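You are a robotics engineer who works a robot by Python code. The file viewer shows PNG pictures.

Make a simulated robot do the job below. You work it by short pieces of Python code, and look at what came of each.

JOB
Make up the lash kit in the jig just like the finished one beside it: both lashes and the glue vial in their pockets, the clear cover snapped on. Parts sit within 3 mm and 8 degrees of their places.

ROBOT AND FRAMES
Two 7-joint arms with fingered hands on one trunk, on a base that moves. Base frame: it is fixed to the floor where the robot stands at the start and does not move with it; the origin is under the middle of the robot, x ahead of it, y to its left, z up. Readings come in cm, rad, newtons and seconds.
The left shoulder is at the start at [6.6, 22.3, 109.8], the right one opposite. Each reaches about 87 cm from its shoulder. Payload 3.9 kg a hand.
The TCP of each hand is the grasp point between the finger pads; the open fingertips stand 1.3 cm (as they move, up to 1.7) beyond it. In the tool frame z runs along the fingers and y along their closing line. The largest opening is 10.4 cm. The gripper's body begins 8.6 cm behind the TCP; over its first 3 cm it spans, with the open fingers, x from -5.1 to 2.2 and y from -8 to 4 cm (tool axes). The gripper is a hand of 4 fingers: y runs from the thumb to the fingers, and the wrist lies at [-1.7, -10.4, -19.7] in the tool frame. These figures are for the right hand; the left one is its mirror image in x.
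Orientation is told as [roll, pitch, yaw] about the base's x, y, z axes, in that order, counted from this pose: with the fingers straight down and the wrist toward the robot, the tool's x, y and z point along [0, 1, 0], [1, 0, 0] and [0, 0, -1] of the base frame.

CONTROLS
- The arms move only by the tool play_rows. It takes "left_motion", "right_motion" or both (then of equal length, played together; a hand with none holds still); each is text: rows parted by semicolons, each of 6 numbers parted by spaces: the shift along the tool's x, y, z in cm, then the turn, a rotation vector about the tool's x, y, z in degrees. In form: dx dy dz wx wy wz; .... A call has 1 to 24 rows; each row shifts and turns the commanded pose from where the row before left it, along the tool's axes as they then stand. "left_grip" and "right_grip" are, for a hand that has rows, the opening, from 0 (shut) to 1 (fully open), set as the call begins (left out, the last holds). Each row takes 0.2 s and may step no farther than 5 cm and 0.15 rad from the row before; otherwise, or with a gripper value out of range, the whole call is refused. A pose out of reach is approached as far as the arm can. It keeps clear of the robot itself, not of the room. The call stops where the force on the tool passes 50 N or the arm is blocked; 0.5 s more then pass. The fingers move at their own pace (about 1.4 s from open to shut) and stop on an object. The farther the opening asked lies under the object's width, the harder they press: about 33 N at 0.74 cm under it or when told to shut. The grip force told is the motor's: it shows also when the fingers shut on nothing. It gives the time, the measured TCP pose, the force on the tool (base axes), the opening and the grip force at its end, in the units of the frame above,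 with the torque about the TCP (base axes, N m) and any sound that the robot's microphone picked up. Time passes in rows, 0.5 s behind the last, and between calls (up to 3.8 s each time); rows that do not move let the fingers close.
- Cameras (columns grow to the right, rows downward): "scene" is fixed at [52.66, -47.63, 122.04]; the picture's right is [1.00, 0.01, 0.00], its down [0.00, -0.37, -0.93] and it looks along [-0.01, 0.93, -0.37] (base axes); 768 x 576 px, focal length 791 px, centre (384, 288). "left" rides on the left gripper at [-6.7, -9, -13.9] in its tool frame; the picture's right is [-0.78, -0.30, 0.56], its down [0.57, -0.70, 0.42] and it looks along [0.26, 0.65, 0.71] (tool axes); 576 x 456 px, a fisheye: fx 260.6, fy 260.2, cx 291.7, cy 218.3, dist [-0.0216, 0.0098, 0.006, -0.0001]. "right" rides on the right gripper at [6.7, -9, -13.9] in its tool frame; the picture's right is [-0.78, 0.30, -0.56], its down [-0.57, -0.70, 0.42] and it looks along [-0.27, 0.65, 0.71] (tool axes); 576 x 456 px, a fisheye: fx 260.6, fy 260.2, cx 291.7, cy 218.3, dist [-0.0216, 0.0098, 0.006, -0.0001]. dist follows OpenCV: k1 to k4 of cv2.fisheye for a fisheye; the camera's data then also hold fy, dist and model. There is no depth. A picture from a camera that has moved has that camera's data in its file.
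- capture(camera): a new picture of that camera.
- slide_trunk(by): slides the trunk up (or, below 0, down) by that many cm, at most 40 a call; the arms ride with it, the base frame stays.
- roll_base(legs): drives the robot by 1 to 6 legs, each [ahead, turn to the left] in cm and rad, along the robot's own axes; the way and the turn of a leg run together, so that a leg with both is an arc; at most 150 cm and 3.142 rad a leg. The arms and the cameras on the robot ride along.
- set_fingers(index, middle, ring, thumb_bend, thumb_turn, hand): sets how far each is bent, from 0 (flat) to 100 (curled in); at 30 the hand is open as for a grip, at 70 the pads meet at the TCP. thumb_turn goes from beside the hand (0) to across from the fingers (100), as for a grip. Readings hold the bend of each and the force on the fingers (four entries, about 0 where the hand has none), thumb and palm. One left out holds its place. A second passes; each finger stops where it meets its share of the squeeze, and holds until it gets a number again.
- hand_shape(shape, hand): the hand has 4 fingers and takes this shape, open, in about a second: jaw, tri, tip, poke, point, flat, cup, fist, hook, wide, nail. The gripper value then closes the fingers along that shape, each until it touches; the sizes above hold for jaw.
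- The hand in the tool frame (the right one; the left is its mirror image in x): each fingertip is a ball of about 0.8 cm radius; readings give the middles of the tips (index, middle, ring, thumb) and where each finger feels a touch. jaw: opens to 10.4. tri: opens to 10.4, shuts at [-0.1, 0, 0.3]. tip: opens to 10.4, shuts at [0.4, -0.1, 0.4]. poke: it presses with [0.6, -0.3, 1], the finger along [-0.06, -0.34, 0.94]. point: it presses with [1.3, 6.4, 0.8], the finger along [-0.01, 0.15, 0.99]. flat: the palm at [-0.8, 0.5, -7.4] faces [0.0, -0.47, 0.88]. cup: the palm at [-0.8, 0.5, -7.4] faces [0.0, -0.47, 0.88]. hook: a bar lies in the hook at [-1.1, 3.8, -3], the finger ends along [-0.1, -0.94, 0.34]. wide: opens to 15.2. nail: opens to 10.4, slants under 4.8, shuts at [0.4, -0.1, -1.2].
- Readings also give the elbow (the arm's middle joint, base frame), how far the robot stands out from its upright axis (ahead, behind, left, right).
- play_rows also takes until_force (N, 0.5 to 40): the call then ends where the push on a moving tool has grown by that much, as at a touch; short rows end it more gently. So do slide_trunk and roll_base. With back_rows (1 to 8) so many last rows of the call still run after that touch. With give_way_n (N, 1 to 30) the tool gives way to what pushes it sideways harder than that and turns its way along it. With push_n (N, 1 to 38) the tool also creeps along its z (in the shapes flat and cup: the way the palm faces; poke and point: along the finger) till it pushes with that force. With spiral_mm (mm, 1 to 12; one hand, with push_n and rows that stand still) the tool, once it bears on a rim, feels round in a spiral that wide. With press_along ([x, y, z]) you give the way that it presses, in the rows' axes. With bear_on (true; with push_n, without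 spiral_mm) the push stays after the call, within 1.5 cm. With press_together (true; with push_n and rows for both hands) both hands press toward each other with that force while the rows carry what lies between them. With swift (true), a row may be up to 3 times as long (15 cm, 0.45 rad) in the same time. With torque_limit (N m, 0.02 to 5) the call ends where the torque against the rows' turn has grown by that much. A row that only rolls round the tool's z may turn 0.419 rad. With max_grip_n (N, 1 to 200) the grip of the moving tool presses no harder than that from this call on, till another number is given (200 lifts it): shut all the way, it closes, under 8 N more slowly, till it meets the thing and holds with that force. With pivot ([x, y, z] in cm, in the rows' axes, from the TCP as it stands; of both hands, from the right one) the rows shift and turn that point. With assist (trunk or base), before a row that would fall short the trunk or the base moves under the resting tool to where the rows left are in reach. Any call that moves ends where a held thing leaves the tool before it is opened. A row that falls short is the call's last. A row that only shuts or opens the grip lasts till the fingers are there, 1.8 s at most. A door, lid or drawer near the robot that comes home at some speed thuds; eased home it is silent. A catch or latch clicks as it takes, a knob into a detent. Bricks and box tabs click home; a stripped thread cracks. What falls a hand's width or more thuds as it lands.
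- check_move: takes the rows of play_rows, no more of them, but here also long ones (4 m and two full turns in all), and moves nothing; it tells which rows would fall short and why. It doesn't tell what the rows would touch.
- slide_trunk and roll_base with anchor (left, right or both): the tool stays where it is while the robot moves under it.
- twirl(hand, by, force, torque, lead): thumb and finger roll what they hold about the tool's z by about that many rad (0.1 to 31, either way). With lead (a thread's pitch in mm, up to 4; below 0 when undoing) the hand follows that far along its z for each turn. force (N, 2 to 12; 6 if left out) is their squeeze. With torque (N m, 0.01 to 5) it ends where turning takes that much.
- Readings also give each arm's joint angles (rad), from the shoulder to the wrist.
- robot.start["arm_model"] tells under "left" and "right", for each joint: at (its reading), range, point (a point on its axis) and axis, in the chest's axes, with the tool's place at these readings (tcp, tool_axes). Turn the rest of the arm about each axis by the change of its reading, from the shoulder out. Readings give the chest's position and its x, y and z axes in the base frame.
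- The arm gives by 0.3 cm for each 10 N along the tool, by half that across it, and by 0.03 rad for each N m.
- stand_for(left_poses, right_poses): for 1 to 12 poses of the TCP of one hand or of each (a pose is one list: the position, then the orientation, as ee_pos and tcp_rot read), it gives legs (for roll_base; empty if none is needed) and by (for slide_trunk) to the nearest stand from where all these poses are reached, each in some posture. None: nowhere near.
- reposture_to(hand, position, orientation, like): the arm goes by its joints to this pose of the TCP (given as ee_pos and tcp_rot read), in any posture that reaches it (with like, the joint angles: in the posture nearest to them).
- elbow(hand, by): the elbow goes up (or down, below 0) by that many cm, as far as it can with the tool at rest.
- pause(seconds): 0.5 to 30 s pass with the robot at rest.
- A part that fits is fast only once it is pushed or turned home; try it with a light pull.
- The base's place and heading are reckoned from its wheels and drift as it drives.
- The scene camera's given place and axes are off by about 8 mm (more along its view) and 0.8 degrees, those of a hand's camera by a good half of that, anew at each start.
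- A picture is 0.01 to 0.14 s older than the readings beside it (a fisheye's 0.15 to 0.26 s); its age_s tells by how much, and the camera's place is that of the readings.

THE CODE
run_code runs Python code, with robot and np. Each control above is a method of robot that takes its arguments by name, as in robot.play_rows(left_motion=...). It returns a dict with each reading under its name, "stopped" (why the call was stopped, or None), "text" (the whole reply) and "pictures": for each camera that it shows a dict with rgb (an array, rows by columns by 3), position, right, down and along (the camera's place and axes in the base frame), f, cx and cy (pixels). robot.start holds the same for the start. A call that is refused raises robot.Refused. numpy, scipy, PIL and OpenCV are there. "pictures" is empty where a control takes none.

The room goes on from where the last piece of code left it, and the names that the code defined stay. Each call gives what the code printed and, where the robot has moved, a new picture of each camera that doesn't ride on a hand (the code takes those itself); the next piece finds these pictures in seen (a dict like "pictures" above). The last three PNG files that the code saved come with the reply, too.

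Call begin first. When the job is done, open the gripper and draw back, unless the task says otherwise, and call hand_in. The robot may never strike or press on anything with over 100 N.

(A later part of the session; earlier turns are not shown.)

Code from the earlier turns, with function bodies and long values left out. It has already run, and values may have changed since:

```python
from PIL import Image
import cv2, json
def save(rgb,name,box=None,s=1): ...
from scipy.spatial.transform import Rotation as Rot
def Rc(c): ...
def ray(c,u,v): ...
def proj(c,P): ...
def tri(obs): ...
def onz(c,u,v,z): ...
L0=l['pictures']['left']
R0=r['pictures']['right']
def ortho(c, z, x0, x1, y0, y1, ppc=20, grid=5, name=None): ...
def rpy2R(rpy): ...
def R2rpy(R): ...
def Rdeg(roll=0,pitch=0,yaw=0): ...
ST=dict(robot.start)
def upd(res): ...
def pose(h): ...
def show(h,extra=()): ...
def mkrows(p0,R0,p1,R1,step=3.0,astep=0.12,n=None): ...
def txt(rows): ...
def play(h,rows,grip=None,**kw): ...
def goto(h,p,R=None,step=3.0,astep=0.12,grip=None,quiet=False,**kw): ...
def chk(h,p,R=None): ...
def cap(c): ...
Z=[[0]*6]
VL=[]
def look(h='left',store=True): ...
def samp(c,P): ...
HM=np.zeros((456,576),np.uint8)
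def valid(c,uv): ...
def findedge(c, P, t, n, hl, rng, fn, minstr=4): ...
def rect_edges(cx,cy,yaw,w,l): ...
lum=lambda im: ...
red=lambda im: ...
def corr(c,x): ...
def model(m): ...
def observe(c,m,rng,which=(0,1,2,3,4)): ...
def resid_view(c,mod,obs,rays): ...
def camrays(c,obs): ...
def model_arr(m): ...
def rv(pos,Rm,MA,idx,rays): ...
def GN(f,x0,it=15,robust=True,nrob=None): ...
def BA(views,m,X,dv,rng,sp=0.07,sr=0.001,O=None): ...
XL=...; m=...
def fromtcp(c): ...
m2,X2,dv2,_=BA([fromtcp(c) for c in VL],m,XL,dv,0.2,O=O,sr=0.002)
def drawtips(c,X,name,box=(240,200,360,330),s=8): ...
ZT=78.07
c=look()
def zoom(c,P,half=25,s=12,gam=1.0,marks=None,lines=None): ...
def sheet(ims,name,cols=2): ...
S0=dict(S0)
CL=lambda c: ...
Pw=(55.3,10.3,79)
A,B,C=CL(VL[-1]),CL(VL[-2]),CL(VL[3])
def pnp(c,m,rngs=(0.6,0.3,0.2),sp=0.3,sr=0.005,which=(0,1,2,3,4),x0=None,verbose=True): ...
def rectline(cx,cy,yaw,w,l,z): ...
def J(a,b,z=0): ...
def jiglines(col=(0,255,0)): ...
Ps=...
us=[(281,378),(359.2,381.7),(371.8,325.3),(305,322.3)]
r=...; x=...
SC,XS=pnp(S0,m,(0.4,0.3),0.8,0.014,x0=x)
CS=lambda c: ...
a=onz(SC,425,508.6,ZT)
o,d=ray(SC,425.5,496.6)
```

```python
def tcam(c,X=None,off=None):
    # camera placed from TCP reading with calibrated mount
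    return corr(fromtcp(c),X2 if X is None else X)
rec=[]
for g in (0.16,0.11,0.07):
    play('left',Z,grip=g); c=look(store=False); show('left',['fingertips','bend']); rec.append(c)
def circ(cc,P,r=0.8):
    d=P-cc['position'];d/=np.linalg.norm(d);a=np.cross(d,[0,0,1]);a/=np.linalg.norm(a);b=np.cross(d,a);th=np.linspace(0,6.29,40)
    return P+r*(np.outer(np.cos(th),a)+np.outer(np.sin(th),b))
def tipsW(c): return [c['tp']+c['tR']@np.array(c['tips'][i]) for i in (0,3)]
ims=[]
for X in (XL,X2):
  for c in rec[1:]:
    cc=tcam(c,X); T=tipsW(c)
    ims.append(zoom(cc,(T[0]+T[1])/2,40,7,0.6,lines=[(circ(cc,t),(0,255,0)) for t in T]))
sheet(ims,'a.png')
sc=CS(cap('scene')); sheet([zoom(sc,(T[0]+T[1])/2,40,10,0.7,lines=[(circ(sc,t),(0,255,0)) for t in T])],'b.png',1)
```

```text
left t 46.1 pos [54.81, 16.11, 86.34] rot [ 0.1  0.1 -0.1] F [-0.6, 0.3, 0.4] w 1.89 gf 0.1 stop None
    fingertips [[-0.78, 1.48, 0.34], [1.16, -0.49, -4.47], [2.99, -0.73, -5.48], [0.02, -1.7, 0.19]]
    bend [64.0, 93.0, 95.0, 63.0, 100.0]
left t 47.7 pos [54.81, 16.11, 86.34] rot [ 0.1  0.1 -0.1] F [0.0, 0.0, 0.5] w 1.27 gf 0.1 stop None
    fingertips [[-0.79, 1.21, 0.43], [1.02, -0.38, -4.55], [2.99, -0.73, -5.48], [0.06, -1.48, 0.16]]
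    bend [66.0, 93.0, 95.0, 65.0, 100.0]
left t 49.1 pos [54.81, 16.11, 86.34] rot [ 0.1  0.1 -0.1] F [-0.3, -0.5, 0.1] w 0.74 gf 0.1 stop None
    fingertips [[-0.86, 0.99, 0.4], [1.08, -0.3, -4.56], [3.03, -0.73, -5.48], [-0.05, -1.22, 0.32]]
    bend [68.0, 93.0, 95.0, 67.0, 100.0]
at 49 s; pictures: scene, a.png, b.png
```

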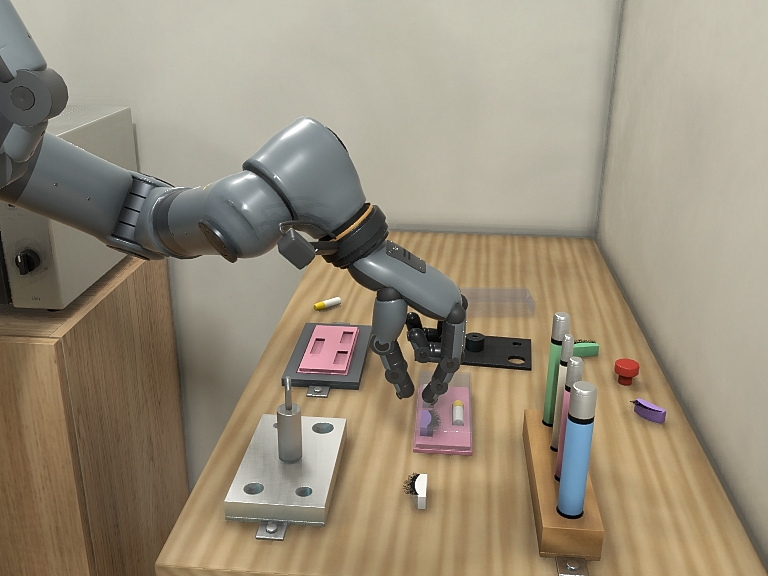

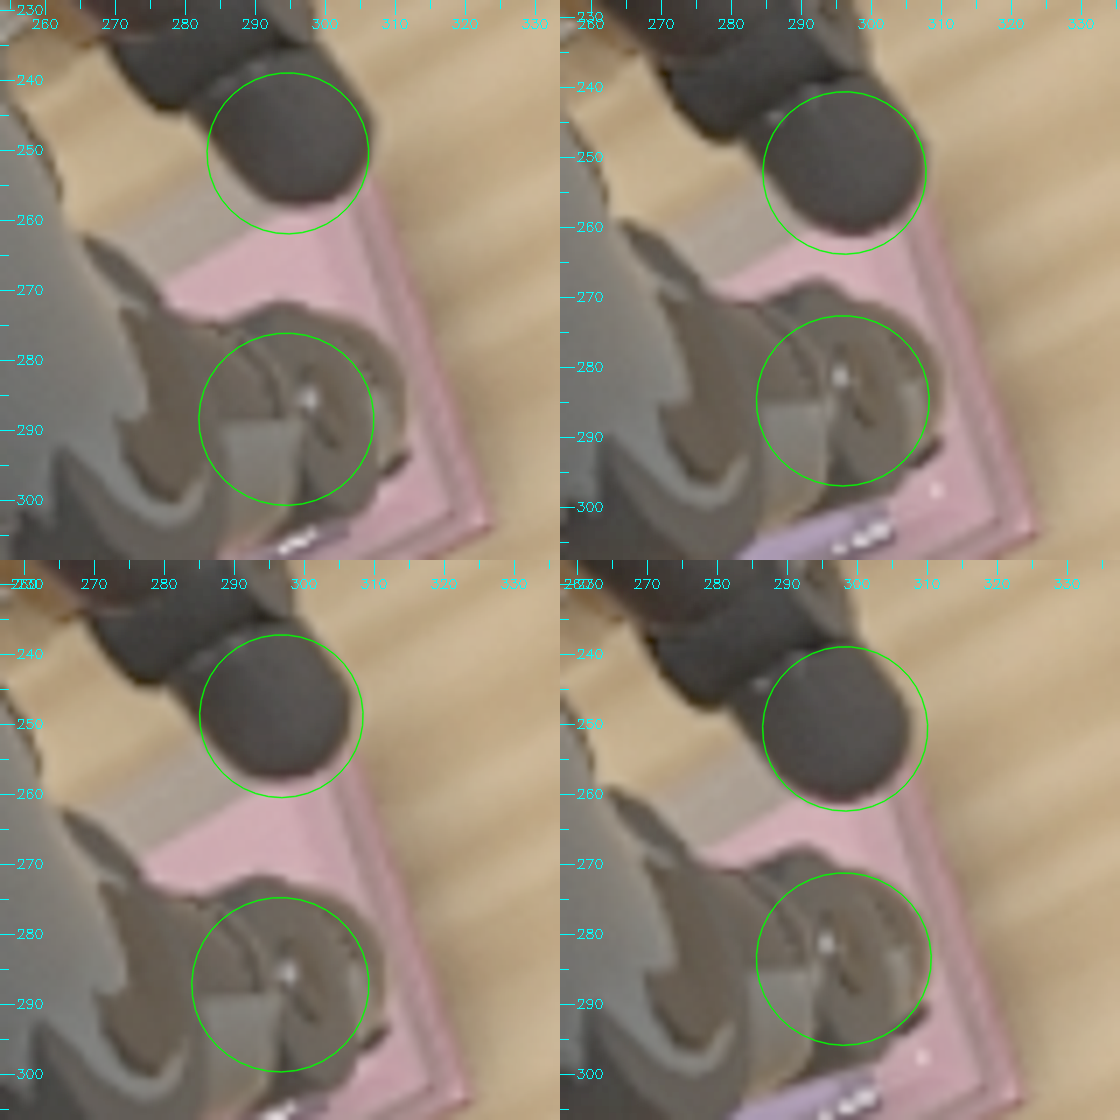

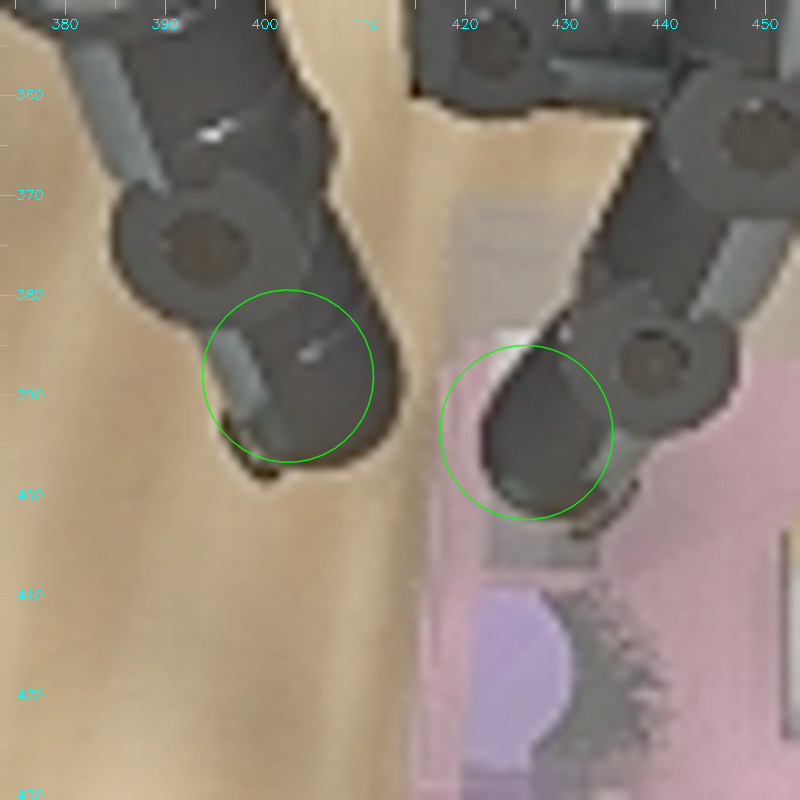

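```python
m=dict(m2);ZT=78.0;XL=X2.copy();CL=lambda c:tcam(c,XL)
LH=1.3
A,B=CL(VL[-1]),CL(VL[-2])
for cc,pp in ((A,[(399.2,238.2),(364.8,258.7),(368.3,266),(402.6,245.2),(387.5,260.5)]),(B,[(515.2,180),(489,200),(493.6,205.7),(519.6,185),(508.5,199)])):
    print(np.array([onz(cc,*p,ZT+LH) for p in pp]))
LL,LW,LE=3.38,1.1,0.64
def lash_outline(n=9):
    # local: x = from fibres side (-) to flat back (+), y along; origin at centre of bounding box
    ys=np.linspace(-LL/2,LL/2,n); front=np.c_[-LW/2+(LW-LE)*(ys/(LL/2))**2,ys]
    return np.vstack([front,[[LW/2,LL/2],[LW/2,-LL/2]],front[:1]])
def lashlines(C,Rm,col=(0,255,0)):
    o=lash_outline();top=np.c_[o,np.full(len(o),LH)];bot=np.c_[o,np.zeros(len(o))]
    L=[(C+top@Rm.T,col),(C+bot@Rm.T,(255,0,255))]
    for i in (0,8,9,10): L.append((C+np.array([top[i],bot[i]])@Rm.T,(255,0,255)))
    return L
Rz=lambda d:Rot.from_euler('z',d,degrees=True).as_matrix()
play('left',Z,grip=0.24)
PIN=np.array([-0.39,-0.1,0.32]); SKEW=16.0
def tcp_for(P,R,pin=None): return np.array(P)-R@(PIN if pin is None else pin)
Rw=Rdeg(0,0,-3.4+SKEW)
print(chk('left',tcp_for((55.3,10.6,79.1),Rw),Rw))
upd(robot.elbow(hand='left',by=5)); show('left',['elbow'])
goto('left',tcp_for((55.3,10.6,83),Rw),Rw); c=look(); show('left',['elbow','fingertips']); save(c['rgb'],'a.png',s=2)
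```

```text
[[55.63  8.96 79.3 ]
 [55.85 12.42 79.3 ]
 [55.08 12.46 79.3 ]
 [54.91  9.04 79.3 ]
 [54.53 10.8  79.3 ]]
[[55.6   8.94 79.3 ]
 [55.82 12.32 79.3 ]
 [55.15 12.36 79.3 ]
 [54.98  8.99 79.3 ]
 [54.71 10.83 79.3 ]]
every row is in reach
left fingertips at the last pose, as now bent (base frame): [[57.4, 10.6, 79.1], [54.8, 12.0, 84.1], [54.0, 13.7, 84.9], [53.3, 10.5, 79.2]]
left t 51.0 pos [54.86, 16.1, 86.34] rot [ 0.2 -0.1 -0.2] F [-0.1, -0.7, 0.1] w 2.51 gf 0.1 stop None
    elbow [23.36, 44.88, 100.15]
left t 51.9 pos [55.44, 10.91, 83.44] rot [-0.1 -0.2 12.8] F [1.2, 0.5, -0.6] w 2.51 gf 0.0 stop None
left t 52.4 pos [55.46, 10.95, 83.44] rot [-0.1 -0.2 12.8] F [0.3, 0.1, 0.2] w 2.51 gf 0.1 stop None
    elbow [26.74, 39.76, 96.47]
    fingertips [[-0.8, 1.86, 0.44], [1.08, -0.3, -4.56], [3.03, -0.73, -5.48], [0.0, -2.16, 0.3]]
at 52 s; pictures: scene, a.png
```

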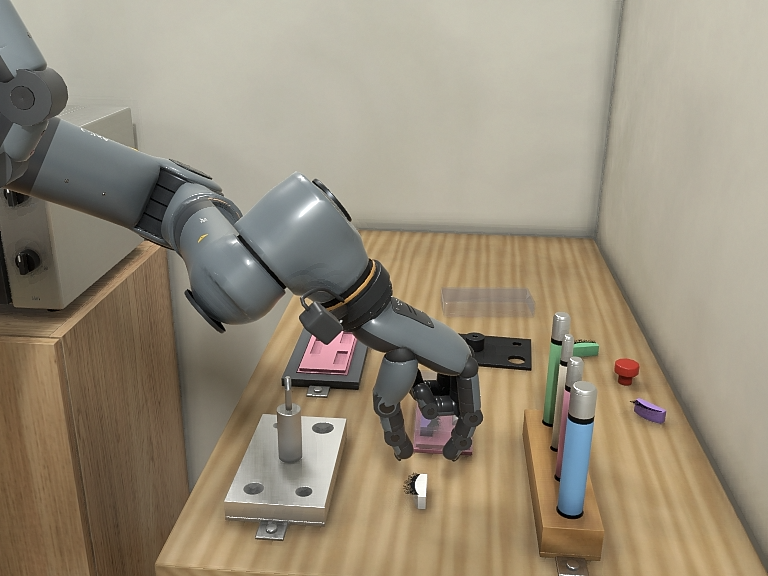

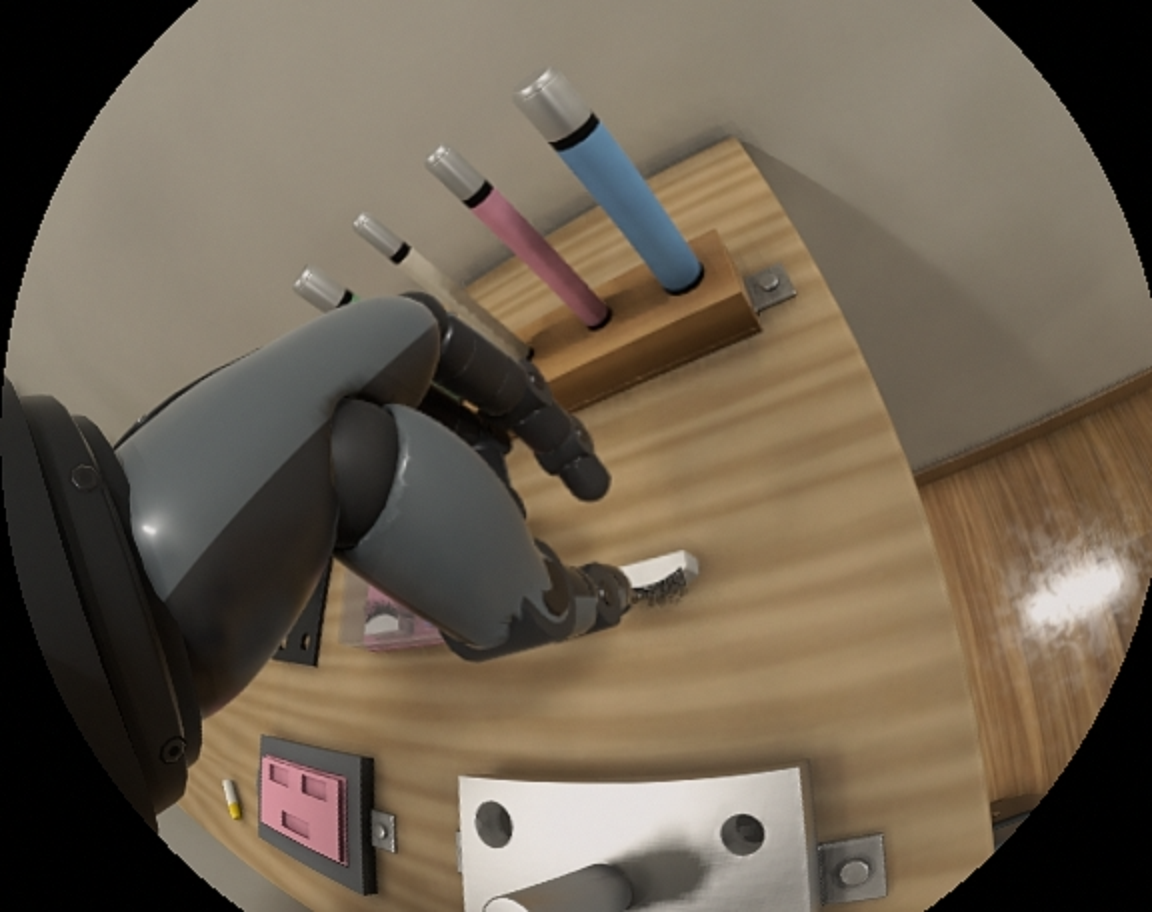

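```python
def fk(h,q=None):
    M=robot.start['arm_model'][h]; q=np.array(ST[h+'_joint angles'] if q is None else q)
    R=np.eye(3);t=np.zeros(3);pts=[];axs=[]
    for p,a,q0,qq in zip(M['point'],M['axis'],M['at'],q):
        p=R@np.array(p)+t;a=R@np.array(a);a/=np.linalg.norm(a);pts.append(p);axs.append(a)
        Q=Rot.from_rotvec(a*(qq-q0)).as_matrix();R=Q@R;t=Q@(t-p)+p
    pts.append(R@np.array(M['tcp'])+t)
    Ch=np.array(ST['chest axes']).T
    return np.array(pts)@Ch.T+np.array(ST['chest position']),np.array(axs)@Ch.T
print(fk('left')[0]); 
sc=CS(cap('scene')); print(proj(sc,fk('left')[0]))
o,d=ray(sc,222,331); y=fk('left')[0][5][1]; print('housing bottom',o+d*(y-o[1])/d[1])
def settle(h,p,R,tol=0.06,it=4,**kw):
    for i in range(it):
        p0,R0=pose(h); e=np.linalg.norm(p0-p); ea=np.degrees(np.linalg.norm(Rot.from_matrix(R0.T@R).as_rotvec()))
        if e<tol and ea<0.4: break
        res=goto(h,p,R,step=1.0,quiet=True,**kw)
        if res['stopped']: break
    show(h)
settle('left',tcp_for((55.2,10.68,80.9),Rw),Rw); c=look(); show('left',['elbow','fingertips'])
Cw=np.array([55.18,10.68,ZT]); cc=CL(c);T=tipsW(c); sc=CS(cap('scene'))
sheet([zoom(cc,Cw+[0,0,1.3],45,7,0.7,lines=lashlines(Cw,Rz(-3.6))+[(circ(cc,t),(0,255,255)) for t in T]),zoom(sc,Cw+[0,0,2],45,7,0.7,lines=lashlines(Cw,Rz(-3.6))+[(circ(sc,t),(0,255,255)) for t in T])],'a.png')
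```

```text
[[  7.02  15.47 109.78]
 [  8.39  22.26 110.28]
 [ 13.37  28.14 106.28]
 [ 27.09  39.8   96.56]
 [ 33.11  30.22  96.53]
 [ 45.    10.45 103.06]
 [ 48.25  11.19  98.69]
 [ 55.66  11.13  83.45]]
[[-155.08  125.17]
 [ -92.15  106.4 ]
 [   0.53  138.99]
 [ 177.69  204.67]
 [ 210.63  230.71]
 [ 298.55  230.25]
 [ 340.6   279.29]
 [ 424.89  441.07]]
housing bottom [38.37 10.45 94.13]
left t 55.4 pos [55.16, 11.01, 81.16] rot [-0.2 -0.3 12.5] F [0.3, -0.9, 0.2] w 2.51 gf 0.1 stop None
left t 55.9 pos [55.16, 11.0, 81.18] rot [-0.2 -0.3 12.4] F [-0.5, 0.7, -0.3] w 2.51 gf 0.0 stop None
    elbow [26.03, 39.59, 96.0]
    fingertips [[-0.8, 1.86, 0.44], [1.08, -0.3, -4.56], [3.03, -0.73, -5.48], [0.0, -2.16, 0.3]]
at 56 s; pictures: scene, a.png
```

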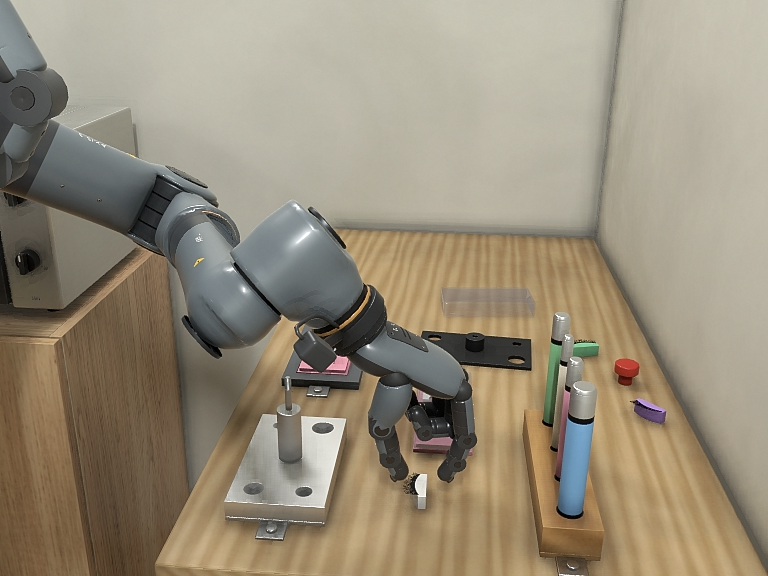

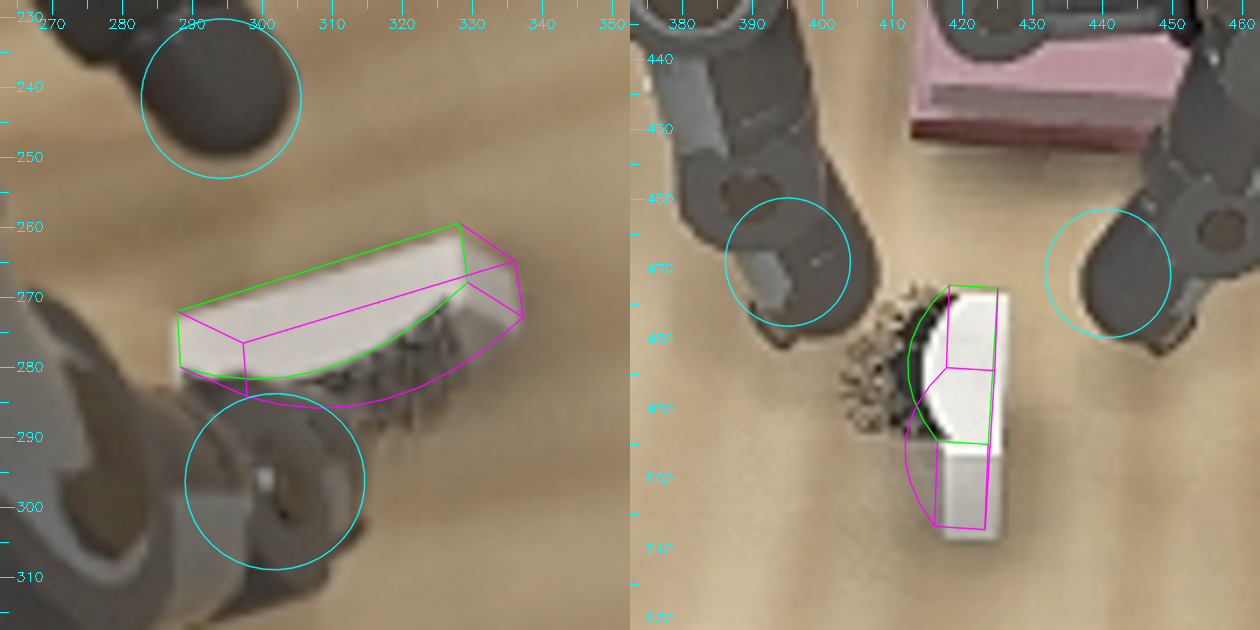

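```python
settle('left',tcp_for((55.10,10.68,80.0),Rw),Rw,until_force=3)
res=play('left',[[0,0,0.1,0,0,0]]*12,until_force=2.5); show('left',['fingertips','finger forces','touch'])
c=look(); show('left',['elbow','fingertips','finger forces','mean force'])
def dual(c,P,lines,name='a.png',half=45,s=7,gam=0.7):
    cc=CL(c);T=tipsW(c); sc=CS(cap('scene'))
    sheet([zoom(cc,P,half,s,gam,lines=lines),zoom(sc,P,half*2//3,s*3//2,gam,lines=[])],name); return sc
sc=dual(c,Cw+[0,0,1.3],lashlines(Cw,Rz(-3.6))[:1])
```

```text
left t 58.5 pos [54.93, 11.02, 80.41] rot [ 0.1  0.  12.5] F [-0.3, 0.3, -0.3] w 2.51 gf 0.1 stop None
left t 61.6 pos [54.95, 11.08, 79.28] rot [ 0.1  0.1 12.5] F [-0.5, -0.7, -0.3] w 2.65 gf 0.1 stop stopped in row 12 (left hand): the force on the tool changed by as much as was asked; the commanded pose now lies on the row's line, as far along as the tool got
    fingertips [[-0.8, 1.86, 0.44], [1.08, -0.3, -4.56], [3.03, -0.73, -5.48], [0.0, -2.16, 0.3]]
    finger forces [0.6, 0.0, 0.0, 0.1, 0.0, 0.0]
    touch [[-1.32, 1.99, 1.33], None, None, None]
left t 62.1 pos [54.96, 11.08, 79.29] rot [ 0.1  0.1 12.5] F [0.5, -0.1, 0.7] w 2.65 gf 0.0 stop None
    elbow [26.04, 39.85, 95.44]
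    fingertips [[-0.8, 1.86, 0.44], [1.08, -0.3, -4.56], [3.03, -0.73, -5.48], [0.0, -2.16, 0.3]]
    finger forces [0.6, 0.0, 0.1, 0.1, 0.1, 0.0]
    mean force [-0.18, -0.09, 0.52]
at 62 s; pictures: scene, a.png
```

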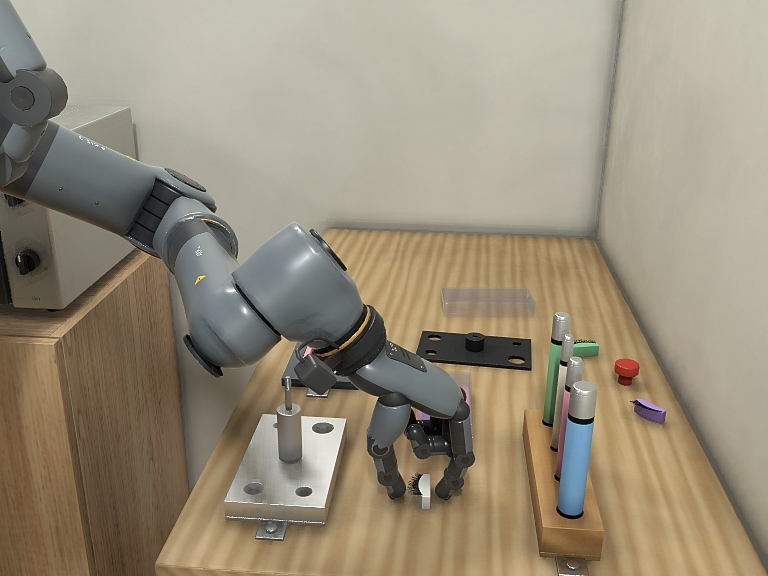

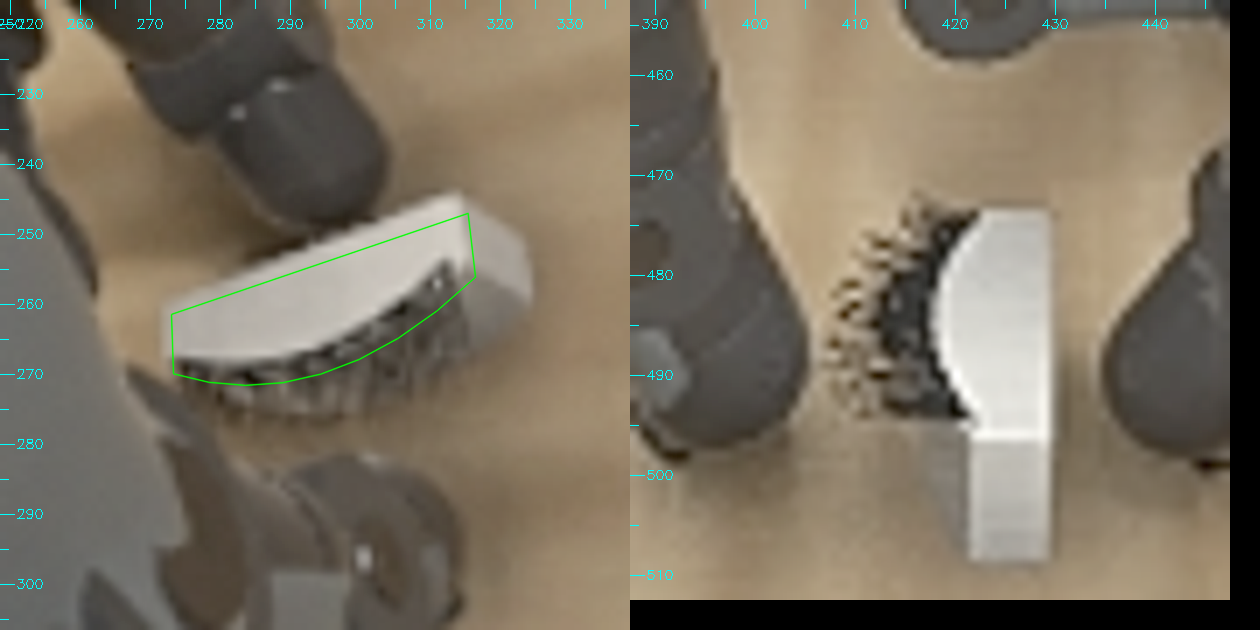

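```python
play('left',Z,grip=0.44); show('left',['fingertips','finger forces'])
p,R=pose('left'); goto('left',p+[0,0,7],R,step=1.5)
Re=Rdeg(0,0,-84)
for p,R in [((55.5,10.7,87),Re),((55.5,10.7,79.4),Re),((46.4,35.4,80.6),Re),((46.7,41,80.6),Re),((79.8,25,79.4),Rdeg(0,0,-40))]:
    print(p,chk('left',p,R).split('\n')[0])
# wall
cs=[CL(VL[i]) for i in (0,2,8,9)]
print(tri([(cs[2],480/2,213/2),(cs[1],356/2,293/2),(SC,597,236)]))
for c_,pp in ((CL(VL[-1]),[(985/2,393/2),(1140/2,263/2)]),):
    for q in pp: print('floor/wall',onz(c_,*q,0),onz(c_,*q,7))
ims=[ortho(CL(VL[i]),ZT,72,90,15,45,24,grid=2) for i in (7,8,10)]
Image.fromarray(np.hstack(ims)).save('a.png')
```

```text
left t 63.1 pos [54.97, 11.08, 79.26] rot [ 0.1  0.1 12.5] F [0.3, -0.1, -0.2] w 4.76 gf 0.1 stop None
    fingertips [[-0.99, 3.0, 0.41], [1.08, -0.3, -4.56], [3.03, -0.73, -5.48], [0.02, -3.13, 0.25]]
    finger forces [0.0, 0.0, 0.0, 0.0, 0.0, 0.0]
left t 64.5 pos [54.82, 11.1, 86.23] rot [ 0.   0.1 12.5] F [0.4, -0.7, -0.9] w 4.79 gf 0.1 stop None
(55.5, 10.7, 87) every row is in reach
(55.5, 10.7, 79.4) every row is in reach
(46.4, 35.4, 80.6) every row is in reach
(46.7, 41, 80.6) every row is in reach
(79.8, 25, 79.4) left hand would fall short: row 7 (row 7: the arm is stretched; short by 1.6 cm and 0.052 rad; no clear posture reaches the last pose from here; it does with the base 10.0 cm ahead and 0.0 to the left; it does with the tool turned by [0.401, -0.332, 0.0] rad about the base axes; with assist the robot looks for a place from which the rows are in reach)
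(array([89.2 , 89.02, 77.68]), [0.09, 0.34, 0.39])
floor/wall [ 89.34 -31.24   0.  ] [ 86.21 -28.66   7.  ]
floor/wall [ 98.4  -84.15   0.  ] [ 94.59 -77.57   7.  ]
at 65 s; pictures: scene, a.png
```

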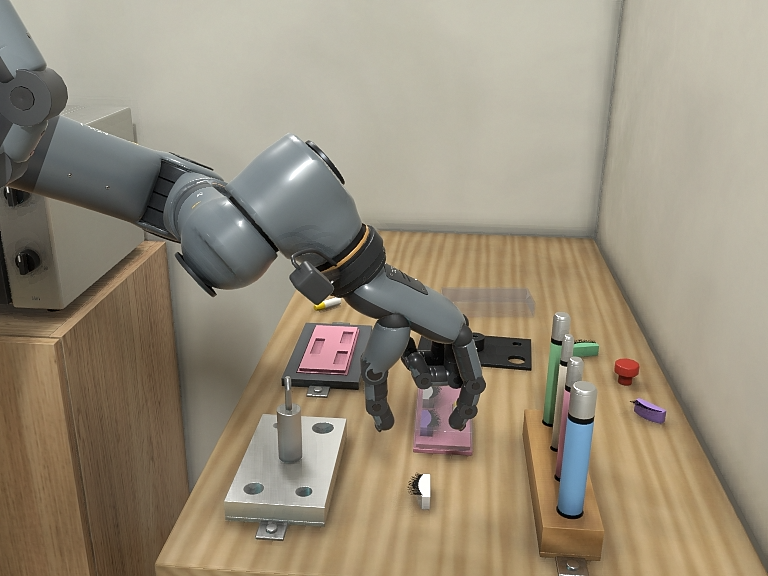

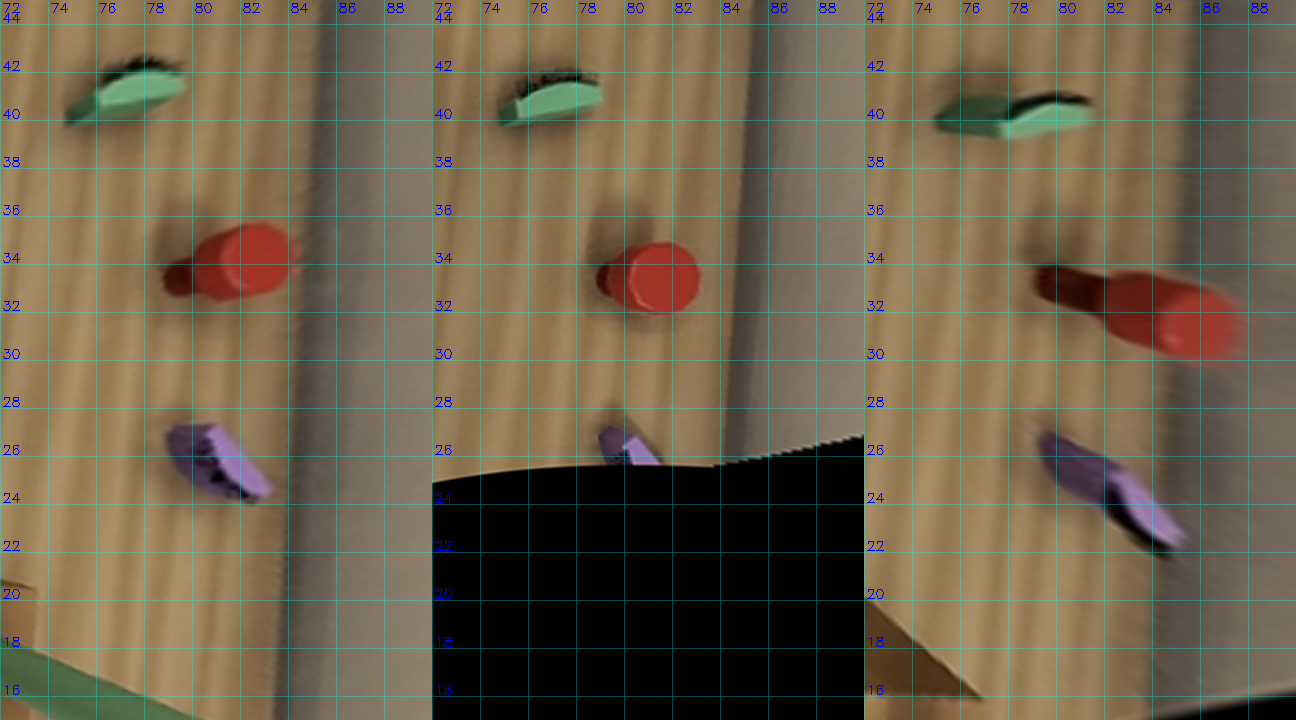

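```python
c=look(); print(len(VL))
ims=[ortho(CL(VL[i]),0,70,120,-90,10,7,grid=10) for i in (11,12,-1)]
Image.fromarray(np.hstack(ims)).save('a.png')
ims=[ortho(x,0,70,120,-90,10,7,grid=10) for x in (R0,L0)]
Image.fromarray(np.hstack(ims)).save('b.png')
# vertical room corner
print(tri([(CL(VL[8]),480/2,213/2),(CL(VL[2]),356/2,293/2)]))
def vline(obs):
    # intersect vertical planes through the rays
    A=[];b=[]
    for c,u,v in obs:
        o,d=ray(c,u,v);n=np.array([-d[1],d[0]]);n/=np.linalg.norm(n);A.append(n);b.append(n@o[:2])
    x=np.linalg.lstsq(np.array(A),np.array(b),rcond=None)[0];return x,np.array(A)@x-b
print(vline([(CL(VL[8]),240/2,2/2),(CL(VL[2]),108/2,108/2),(SC,610,100),(CL(VL[9]),80/2,153/2),(CL(VL[7]),58/2,200/2)]))
```

```text
18
(array([89.09, 88.86, 77.53]), [0.15, 0.15])
(array([88.43, 87.98]), array([-0.16, -0.18,  0.02,  0.13,  0.19]))
at 65 s; pictures: scene, a.png, b.png
```

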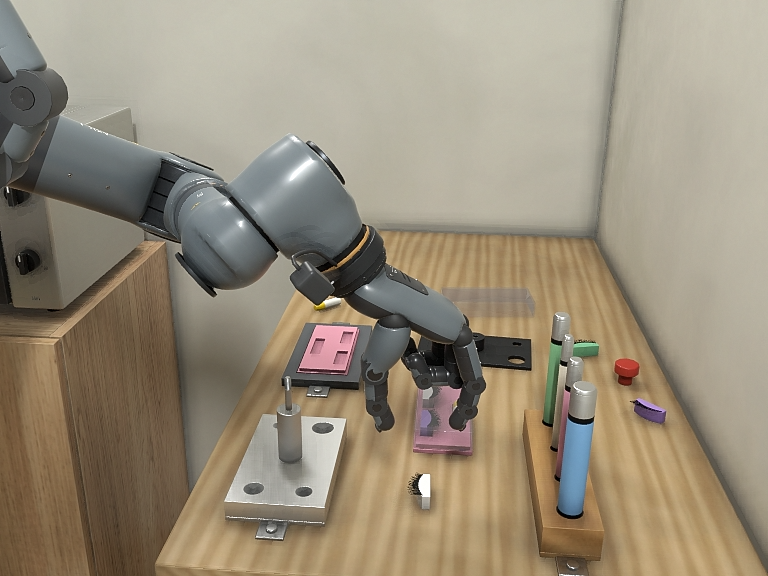

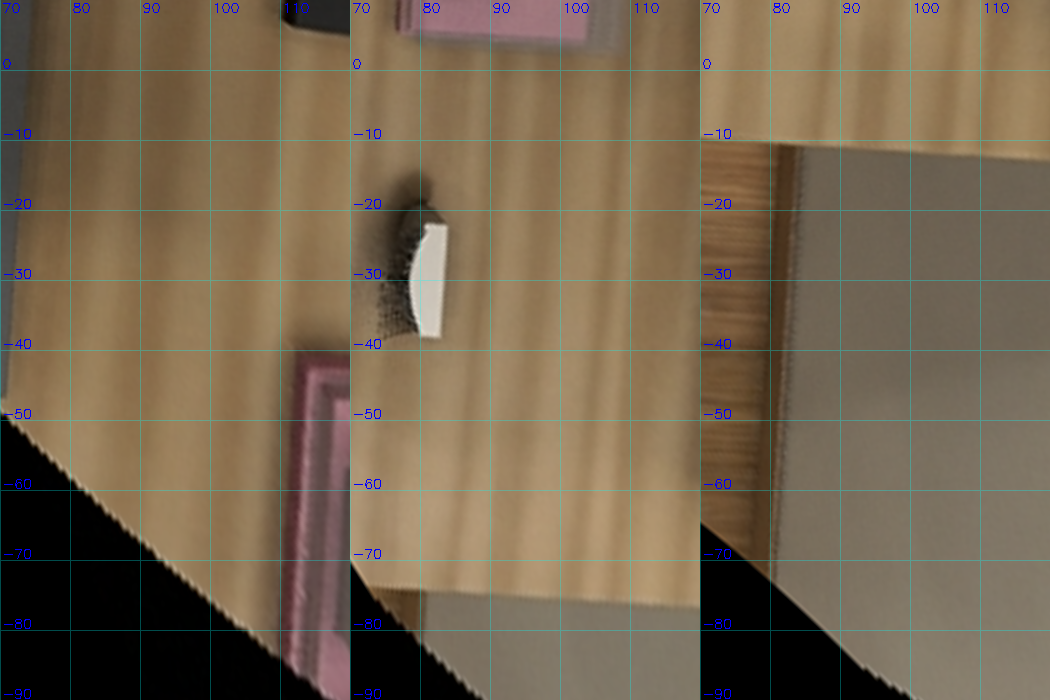

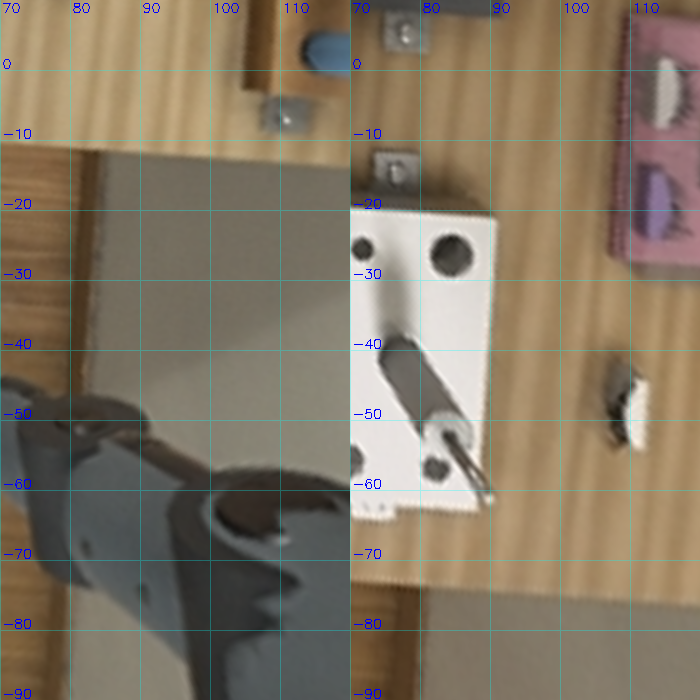

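```python
def lash_pts(dims=None):
    L_,W_,E_=dims or (LL,LW,LE)
    P=[]
    for y in np.linspace(-1.35,1.35,7): P.append(((W_/2,y),(0,1),(1,0),0.2,'b'))
    for s_ in (1,-1): P.append(((W_/2-E_/2,s_*L_/2),(1,0),(0,s_),0.15,'e'))
    for y in np.linspace(-1.2,1.2,7):
        sl=2*(W_-E_)*y/(L_/2)**2; t=np.array([sl,1])/np.hypot(sl,1)
        P.append(((-W_/2+(W_-E_)*(y/(L_/2))**2,y),t,(-t[1],t[0]),0.12,'f'))
    return P
blue=lambda im:-im[...,2]
def fitlash(cc,C,yaw,rngs=(0.3,0.15,0.1),skip=(),fit_dims=False,mask=False,verbose=True):
    global HM
    C=np.array(C,float);H0=HM
    if not mask: HM=np.zeros_like(H0)
    dims=[LL,LW,LE]
    for rng in rngs:
        R_=Rz(yaw);ob=[]
        for i,(p,t,n,hl,k) in enumerate(lash_pts(dims)):
            if i in skip: continue
            P=C+R_@[p[0],p[1],LH];t3=R_@[t[0],t[1],0];n3=R_@[n[0],n[1],0]
            r_=findedge(cc,P,t3,n3,hl,rng,blue,4)
            if r_: ob.append((i,P+n3*r_[0]))
        def f(x):
            R_=Rz(x[2]);d=list(x[3:6]) if fit_dims else dims;LP=lash_pts(d);r=[]
            for i,Q in ob:
                p,t,n,hl,k=LP[i];q=R_.T@(Q-[x[0],x[1],0]);r.append(((q[:2]-p)@np.array(n))/0.02)
            return np.r_[r,(x[:2]-C[:2])/1,(x[2]-yaw)/20]
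        x,r,_=GN(f,[C[0],C[1],yaw]+(dims if fit_dims else []),nrob=len(ob))
        C[:2]=x[:2];yaw=x[2]
        if fit_dims: dims=list(x[3:6])
    HM=H0
    if verbose: print('lash',C,'yaw %.1f'%yaw,'n',len(ob),'rms %.3f'%(r[:len(ob)].std()*0.02),np.array(dims) if fit_dims else '')
    return C,yaw
for i in (12,13): fitlash(CL(VL[i]),(55.2,10.68,ZT),-3.6,fit_dims=True)
fitlash(CL(VL[-3]),(55.1,10.68,ZT),-3.6,fit_dims=True)
Cw,yw=fitlash(CL(VL[-1]),(55.4,10.68,ZT),0,fit_dims=True)
goto('left',(55.5,13,88),Rdeg(0,0,-35)); print(ST['left_elbow'])
goto('left',(55.5,11,85),Rdeg(0,0,-82)); print(ST['left_elbow'],ST['left_joint angles'])
c=look(); save(c['rgb'],'a.png',s=2)
Cw,yw=fitlash(CL(c),Cw,yw,fit_dims=True)
sc=dual(c,Cw+[0,0,1.3],lashlines(Cw,Rz(yw))[:1],'b.png')
```

```text
lash [55.19 10.69 78.  ] yaw -4.0 n 16 rms 0.005 [3.38 1.02 0.5 ]
lash [55.22 10.72 78.  ] yaw -3.9 n 16 rms 0.007 [3.41 1.03 0.51]
lash [55.12 10.73 78.  ] yaw -3.9 n 16 rms 0.014 [3.42 1.01 0.49]
lash [55.36 10.62 78.  ] yaw -1.8 n 16 rms 0.005 [3.41 1.01 0.56]
left t 66.9 pos [55.76, 13.04, 88.08] rot [ -0.4  -0.1 -35.1] F [0.8, 0.4, -0.8] w 4.79 gf 0.0 stop None
[24.05, 44.87, 101.52]
left t 68.6 pos [55.24, 10.91, 84.97] rot [  0.2   0.2 -82. ] F [-1.1, 0.3, 0.2] w 4.79 gf 0.1 stop None
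[27.18, 42.4, 101.57] [0.822, 0.993, -0.738, 1.868, 1.625, -1.19, -0.578]
lash [55.35 10.65 78.  ] yaw -2.0 n 16 rms 0.011 [3.38 1.03 0.49]
at 69 s; pictures: scene, a.png, b.png
```

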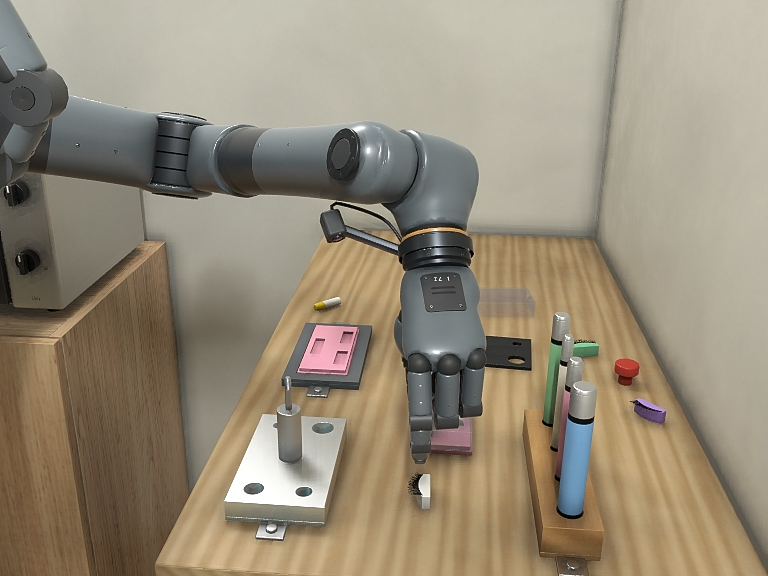

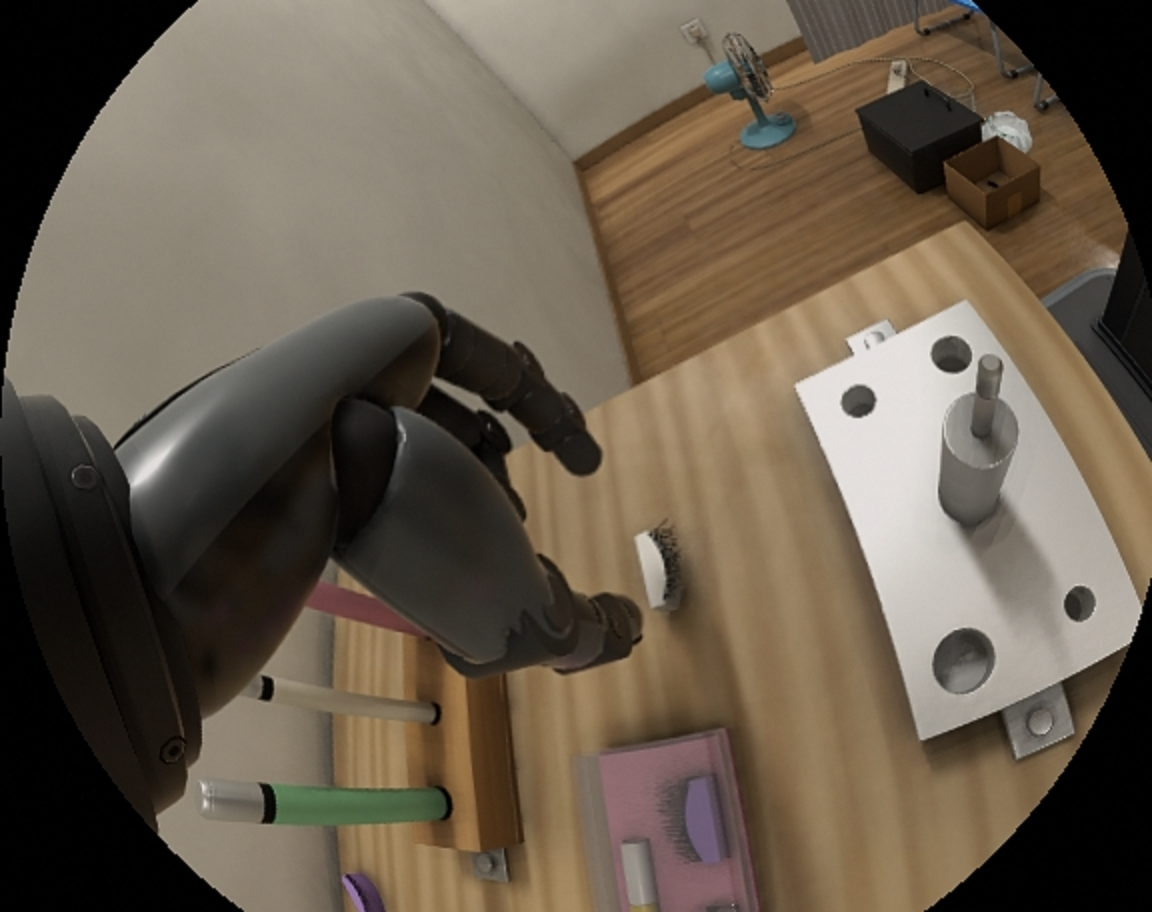

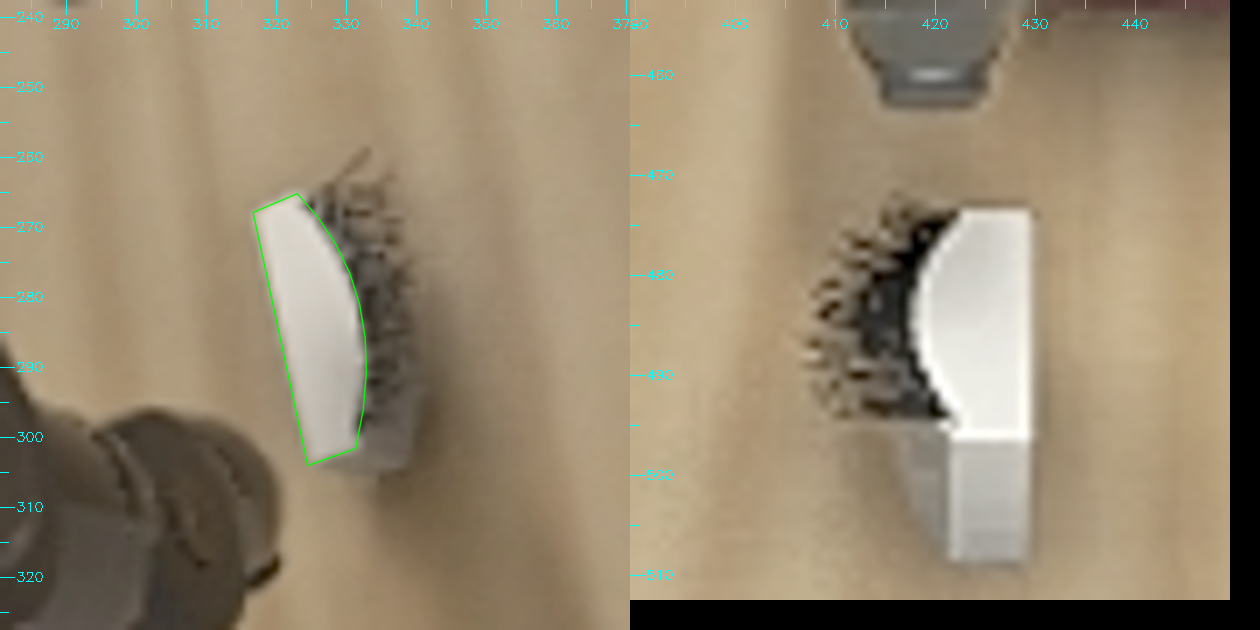

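```python
LL,LW,LE=3.38,1.08,0.63
Cw,yw=fitlash(CL(c),Cw,yw)
PINE=np.array([-0.46,-0.03,0.34]); SKE=10.6
play('left',Z,grip=0.42); show('left',['fingertips'])
Re=Rdeg(0,0,yw-90+SKE)
G=Cw+Rz(yw)@[0.21,0,0]
settle('left',tcp_for(G+[0,0,2.6],Re,PINE),Re); c=look()
Cw,yw=fitlash(CL(c),Cw,yw,skip=(7,)); G=Cw+Rz(yw)@[0.21,0,0]
settle('left',tcp_for(G+[0,0,1.9],Re,PINE),Re,until_force=3); c=look()
print('tips in lash frame',[(t-Cw)@Rz(yw) for t in tipsW(c)])
sc=dual(c,Cw+[0,0,1.3],lashlines(Cw,Rz(yw))[:1],'a.png')
```

```text
lash [55.35 10.65 78.  ] yaw -1.6 n 16 rms 0.021 
left t 69.9 pos [55.23, 10.95, 84.97] rot [  0.3   0.2 -81.9] F [-0.6, -0.4, 0.0] w 4.12 gf 0.0 stop None
    fingertips [[-0.87, 2.9, 0.52], [1.07, -0.42, -4.56], [3.03, -0.73, -5.48], [-0.01, -3.02, 0.3]]
left t 72.8 pos [55.97, 10.6, 80.83] rot [ -0.2  -0.2 -80.8] F [0.8, 0.0, -0.1] w 4.23 gf 0.0 stop None
lash [55.42 10.48 78.  ] yaw 1.2 n 8 rms 0.017 
left t 75.8 pos [56.08, 10.49, 80.26] rot [  0.3  -0.2 -80.9] F [-0.3, 0.0, 0.7] w 4.23 gf 0.1 stop None
tips in lash frame [array([ 0.2 , -3.  ,  1.76]), array([0.26, 3.06, 2.  ])]
at 76 s; pictures: scene, a.png
```

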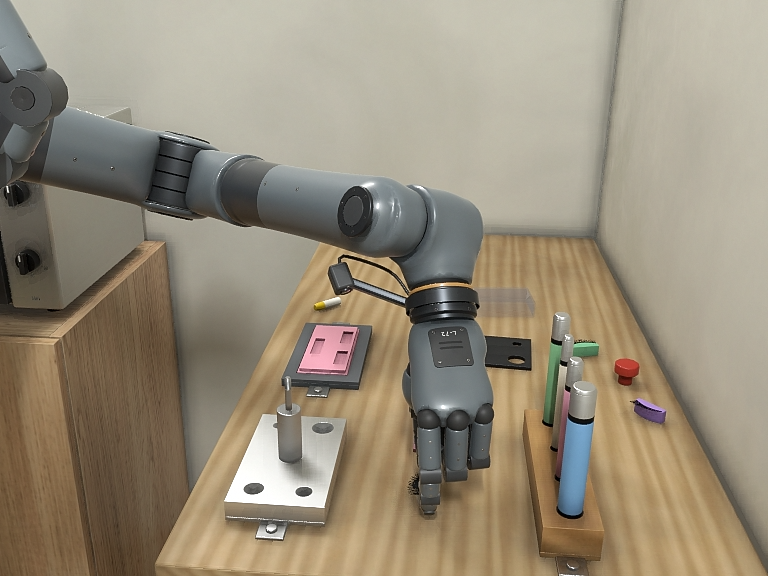

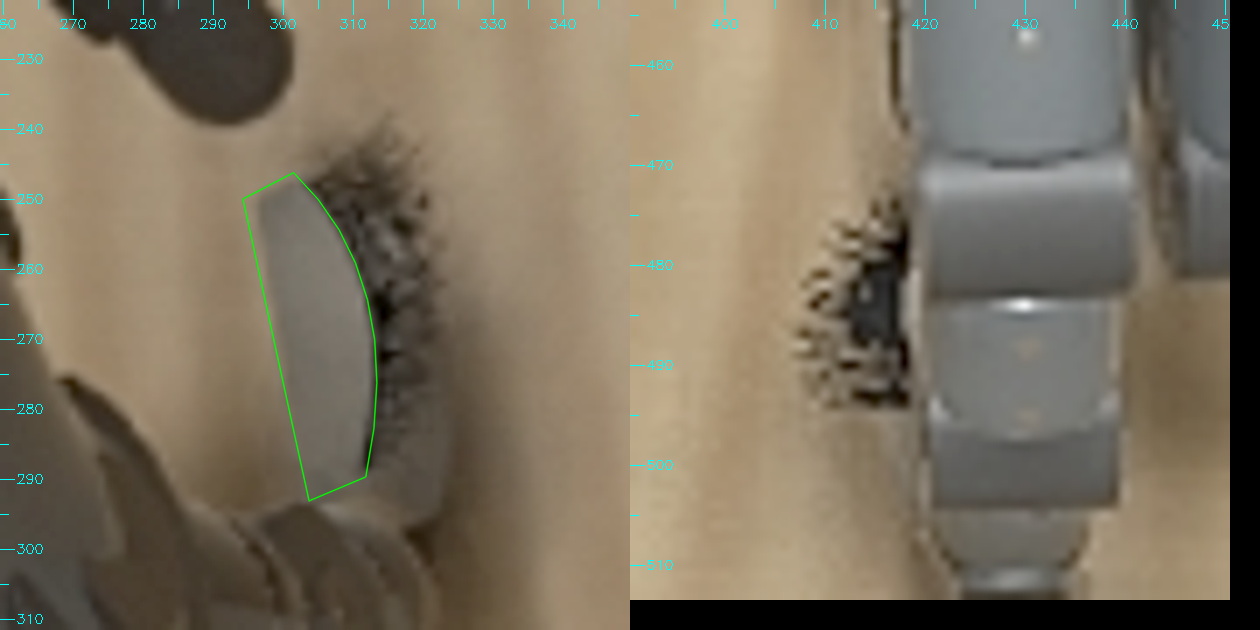

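```python
def autofn(im):
    pr=im.mean(0);n=len(pr);a=pr[:n//4].mean(0);b=pr[-n//4:].mean(0);d=b-a
    return im@(d/max(np.linalg.norm(d),1e-6))
blue=autofn
Cw,yw=fitlash(CL(c),(55.35,10.65,ZT),-1.8,rngs=(0.2,0.15,0.1))
fitlash(CL(VL[-2]),(55.35,10.65,ZT),-1.8,rngs=(0.2,0.15,0.1))
print('tips in lash frame',[(t-Cw)@Rz(yw) for t in tipsW(c)])
G=Cw+Rz(yw)@[0.21,0,0]; print(G,tcp_for(G+[0,0,1.9],Re,PINE))
sc=dual(c,Cw+[0,0,1.3],lashlines(Cw,Rz(yw))[:1],'a.png')
```

```text
lash [55.43 10.58 78.  ] yaw -4.4 n 15 rms 0.029 
lash [55.39 10.67 78.  ] yaw -5.4 n 14 rms 0.028 
tips in lash frame [array([ 0.48, -3.06,  1.76]), array([-0.05,  2.98,  2.  ])]
[55.64 10.56 78.  ] [56.1  10.6  80.24]
at 76 s; pictures: a.png
```

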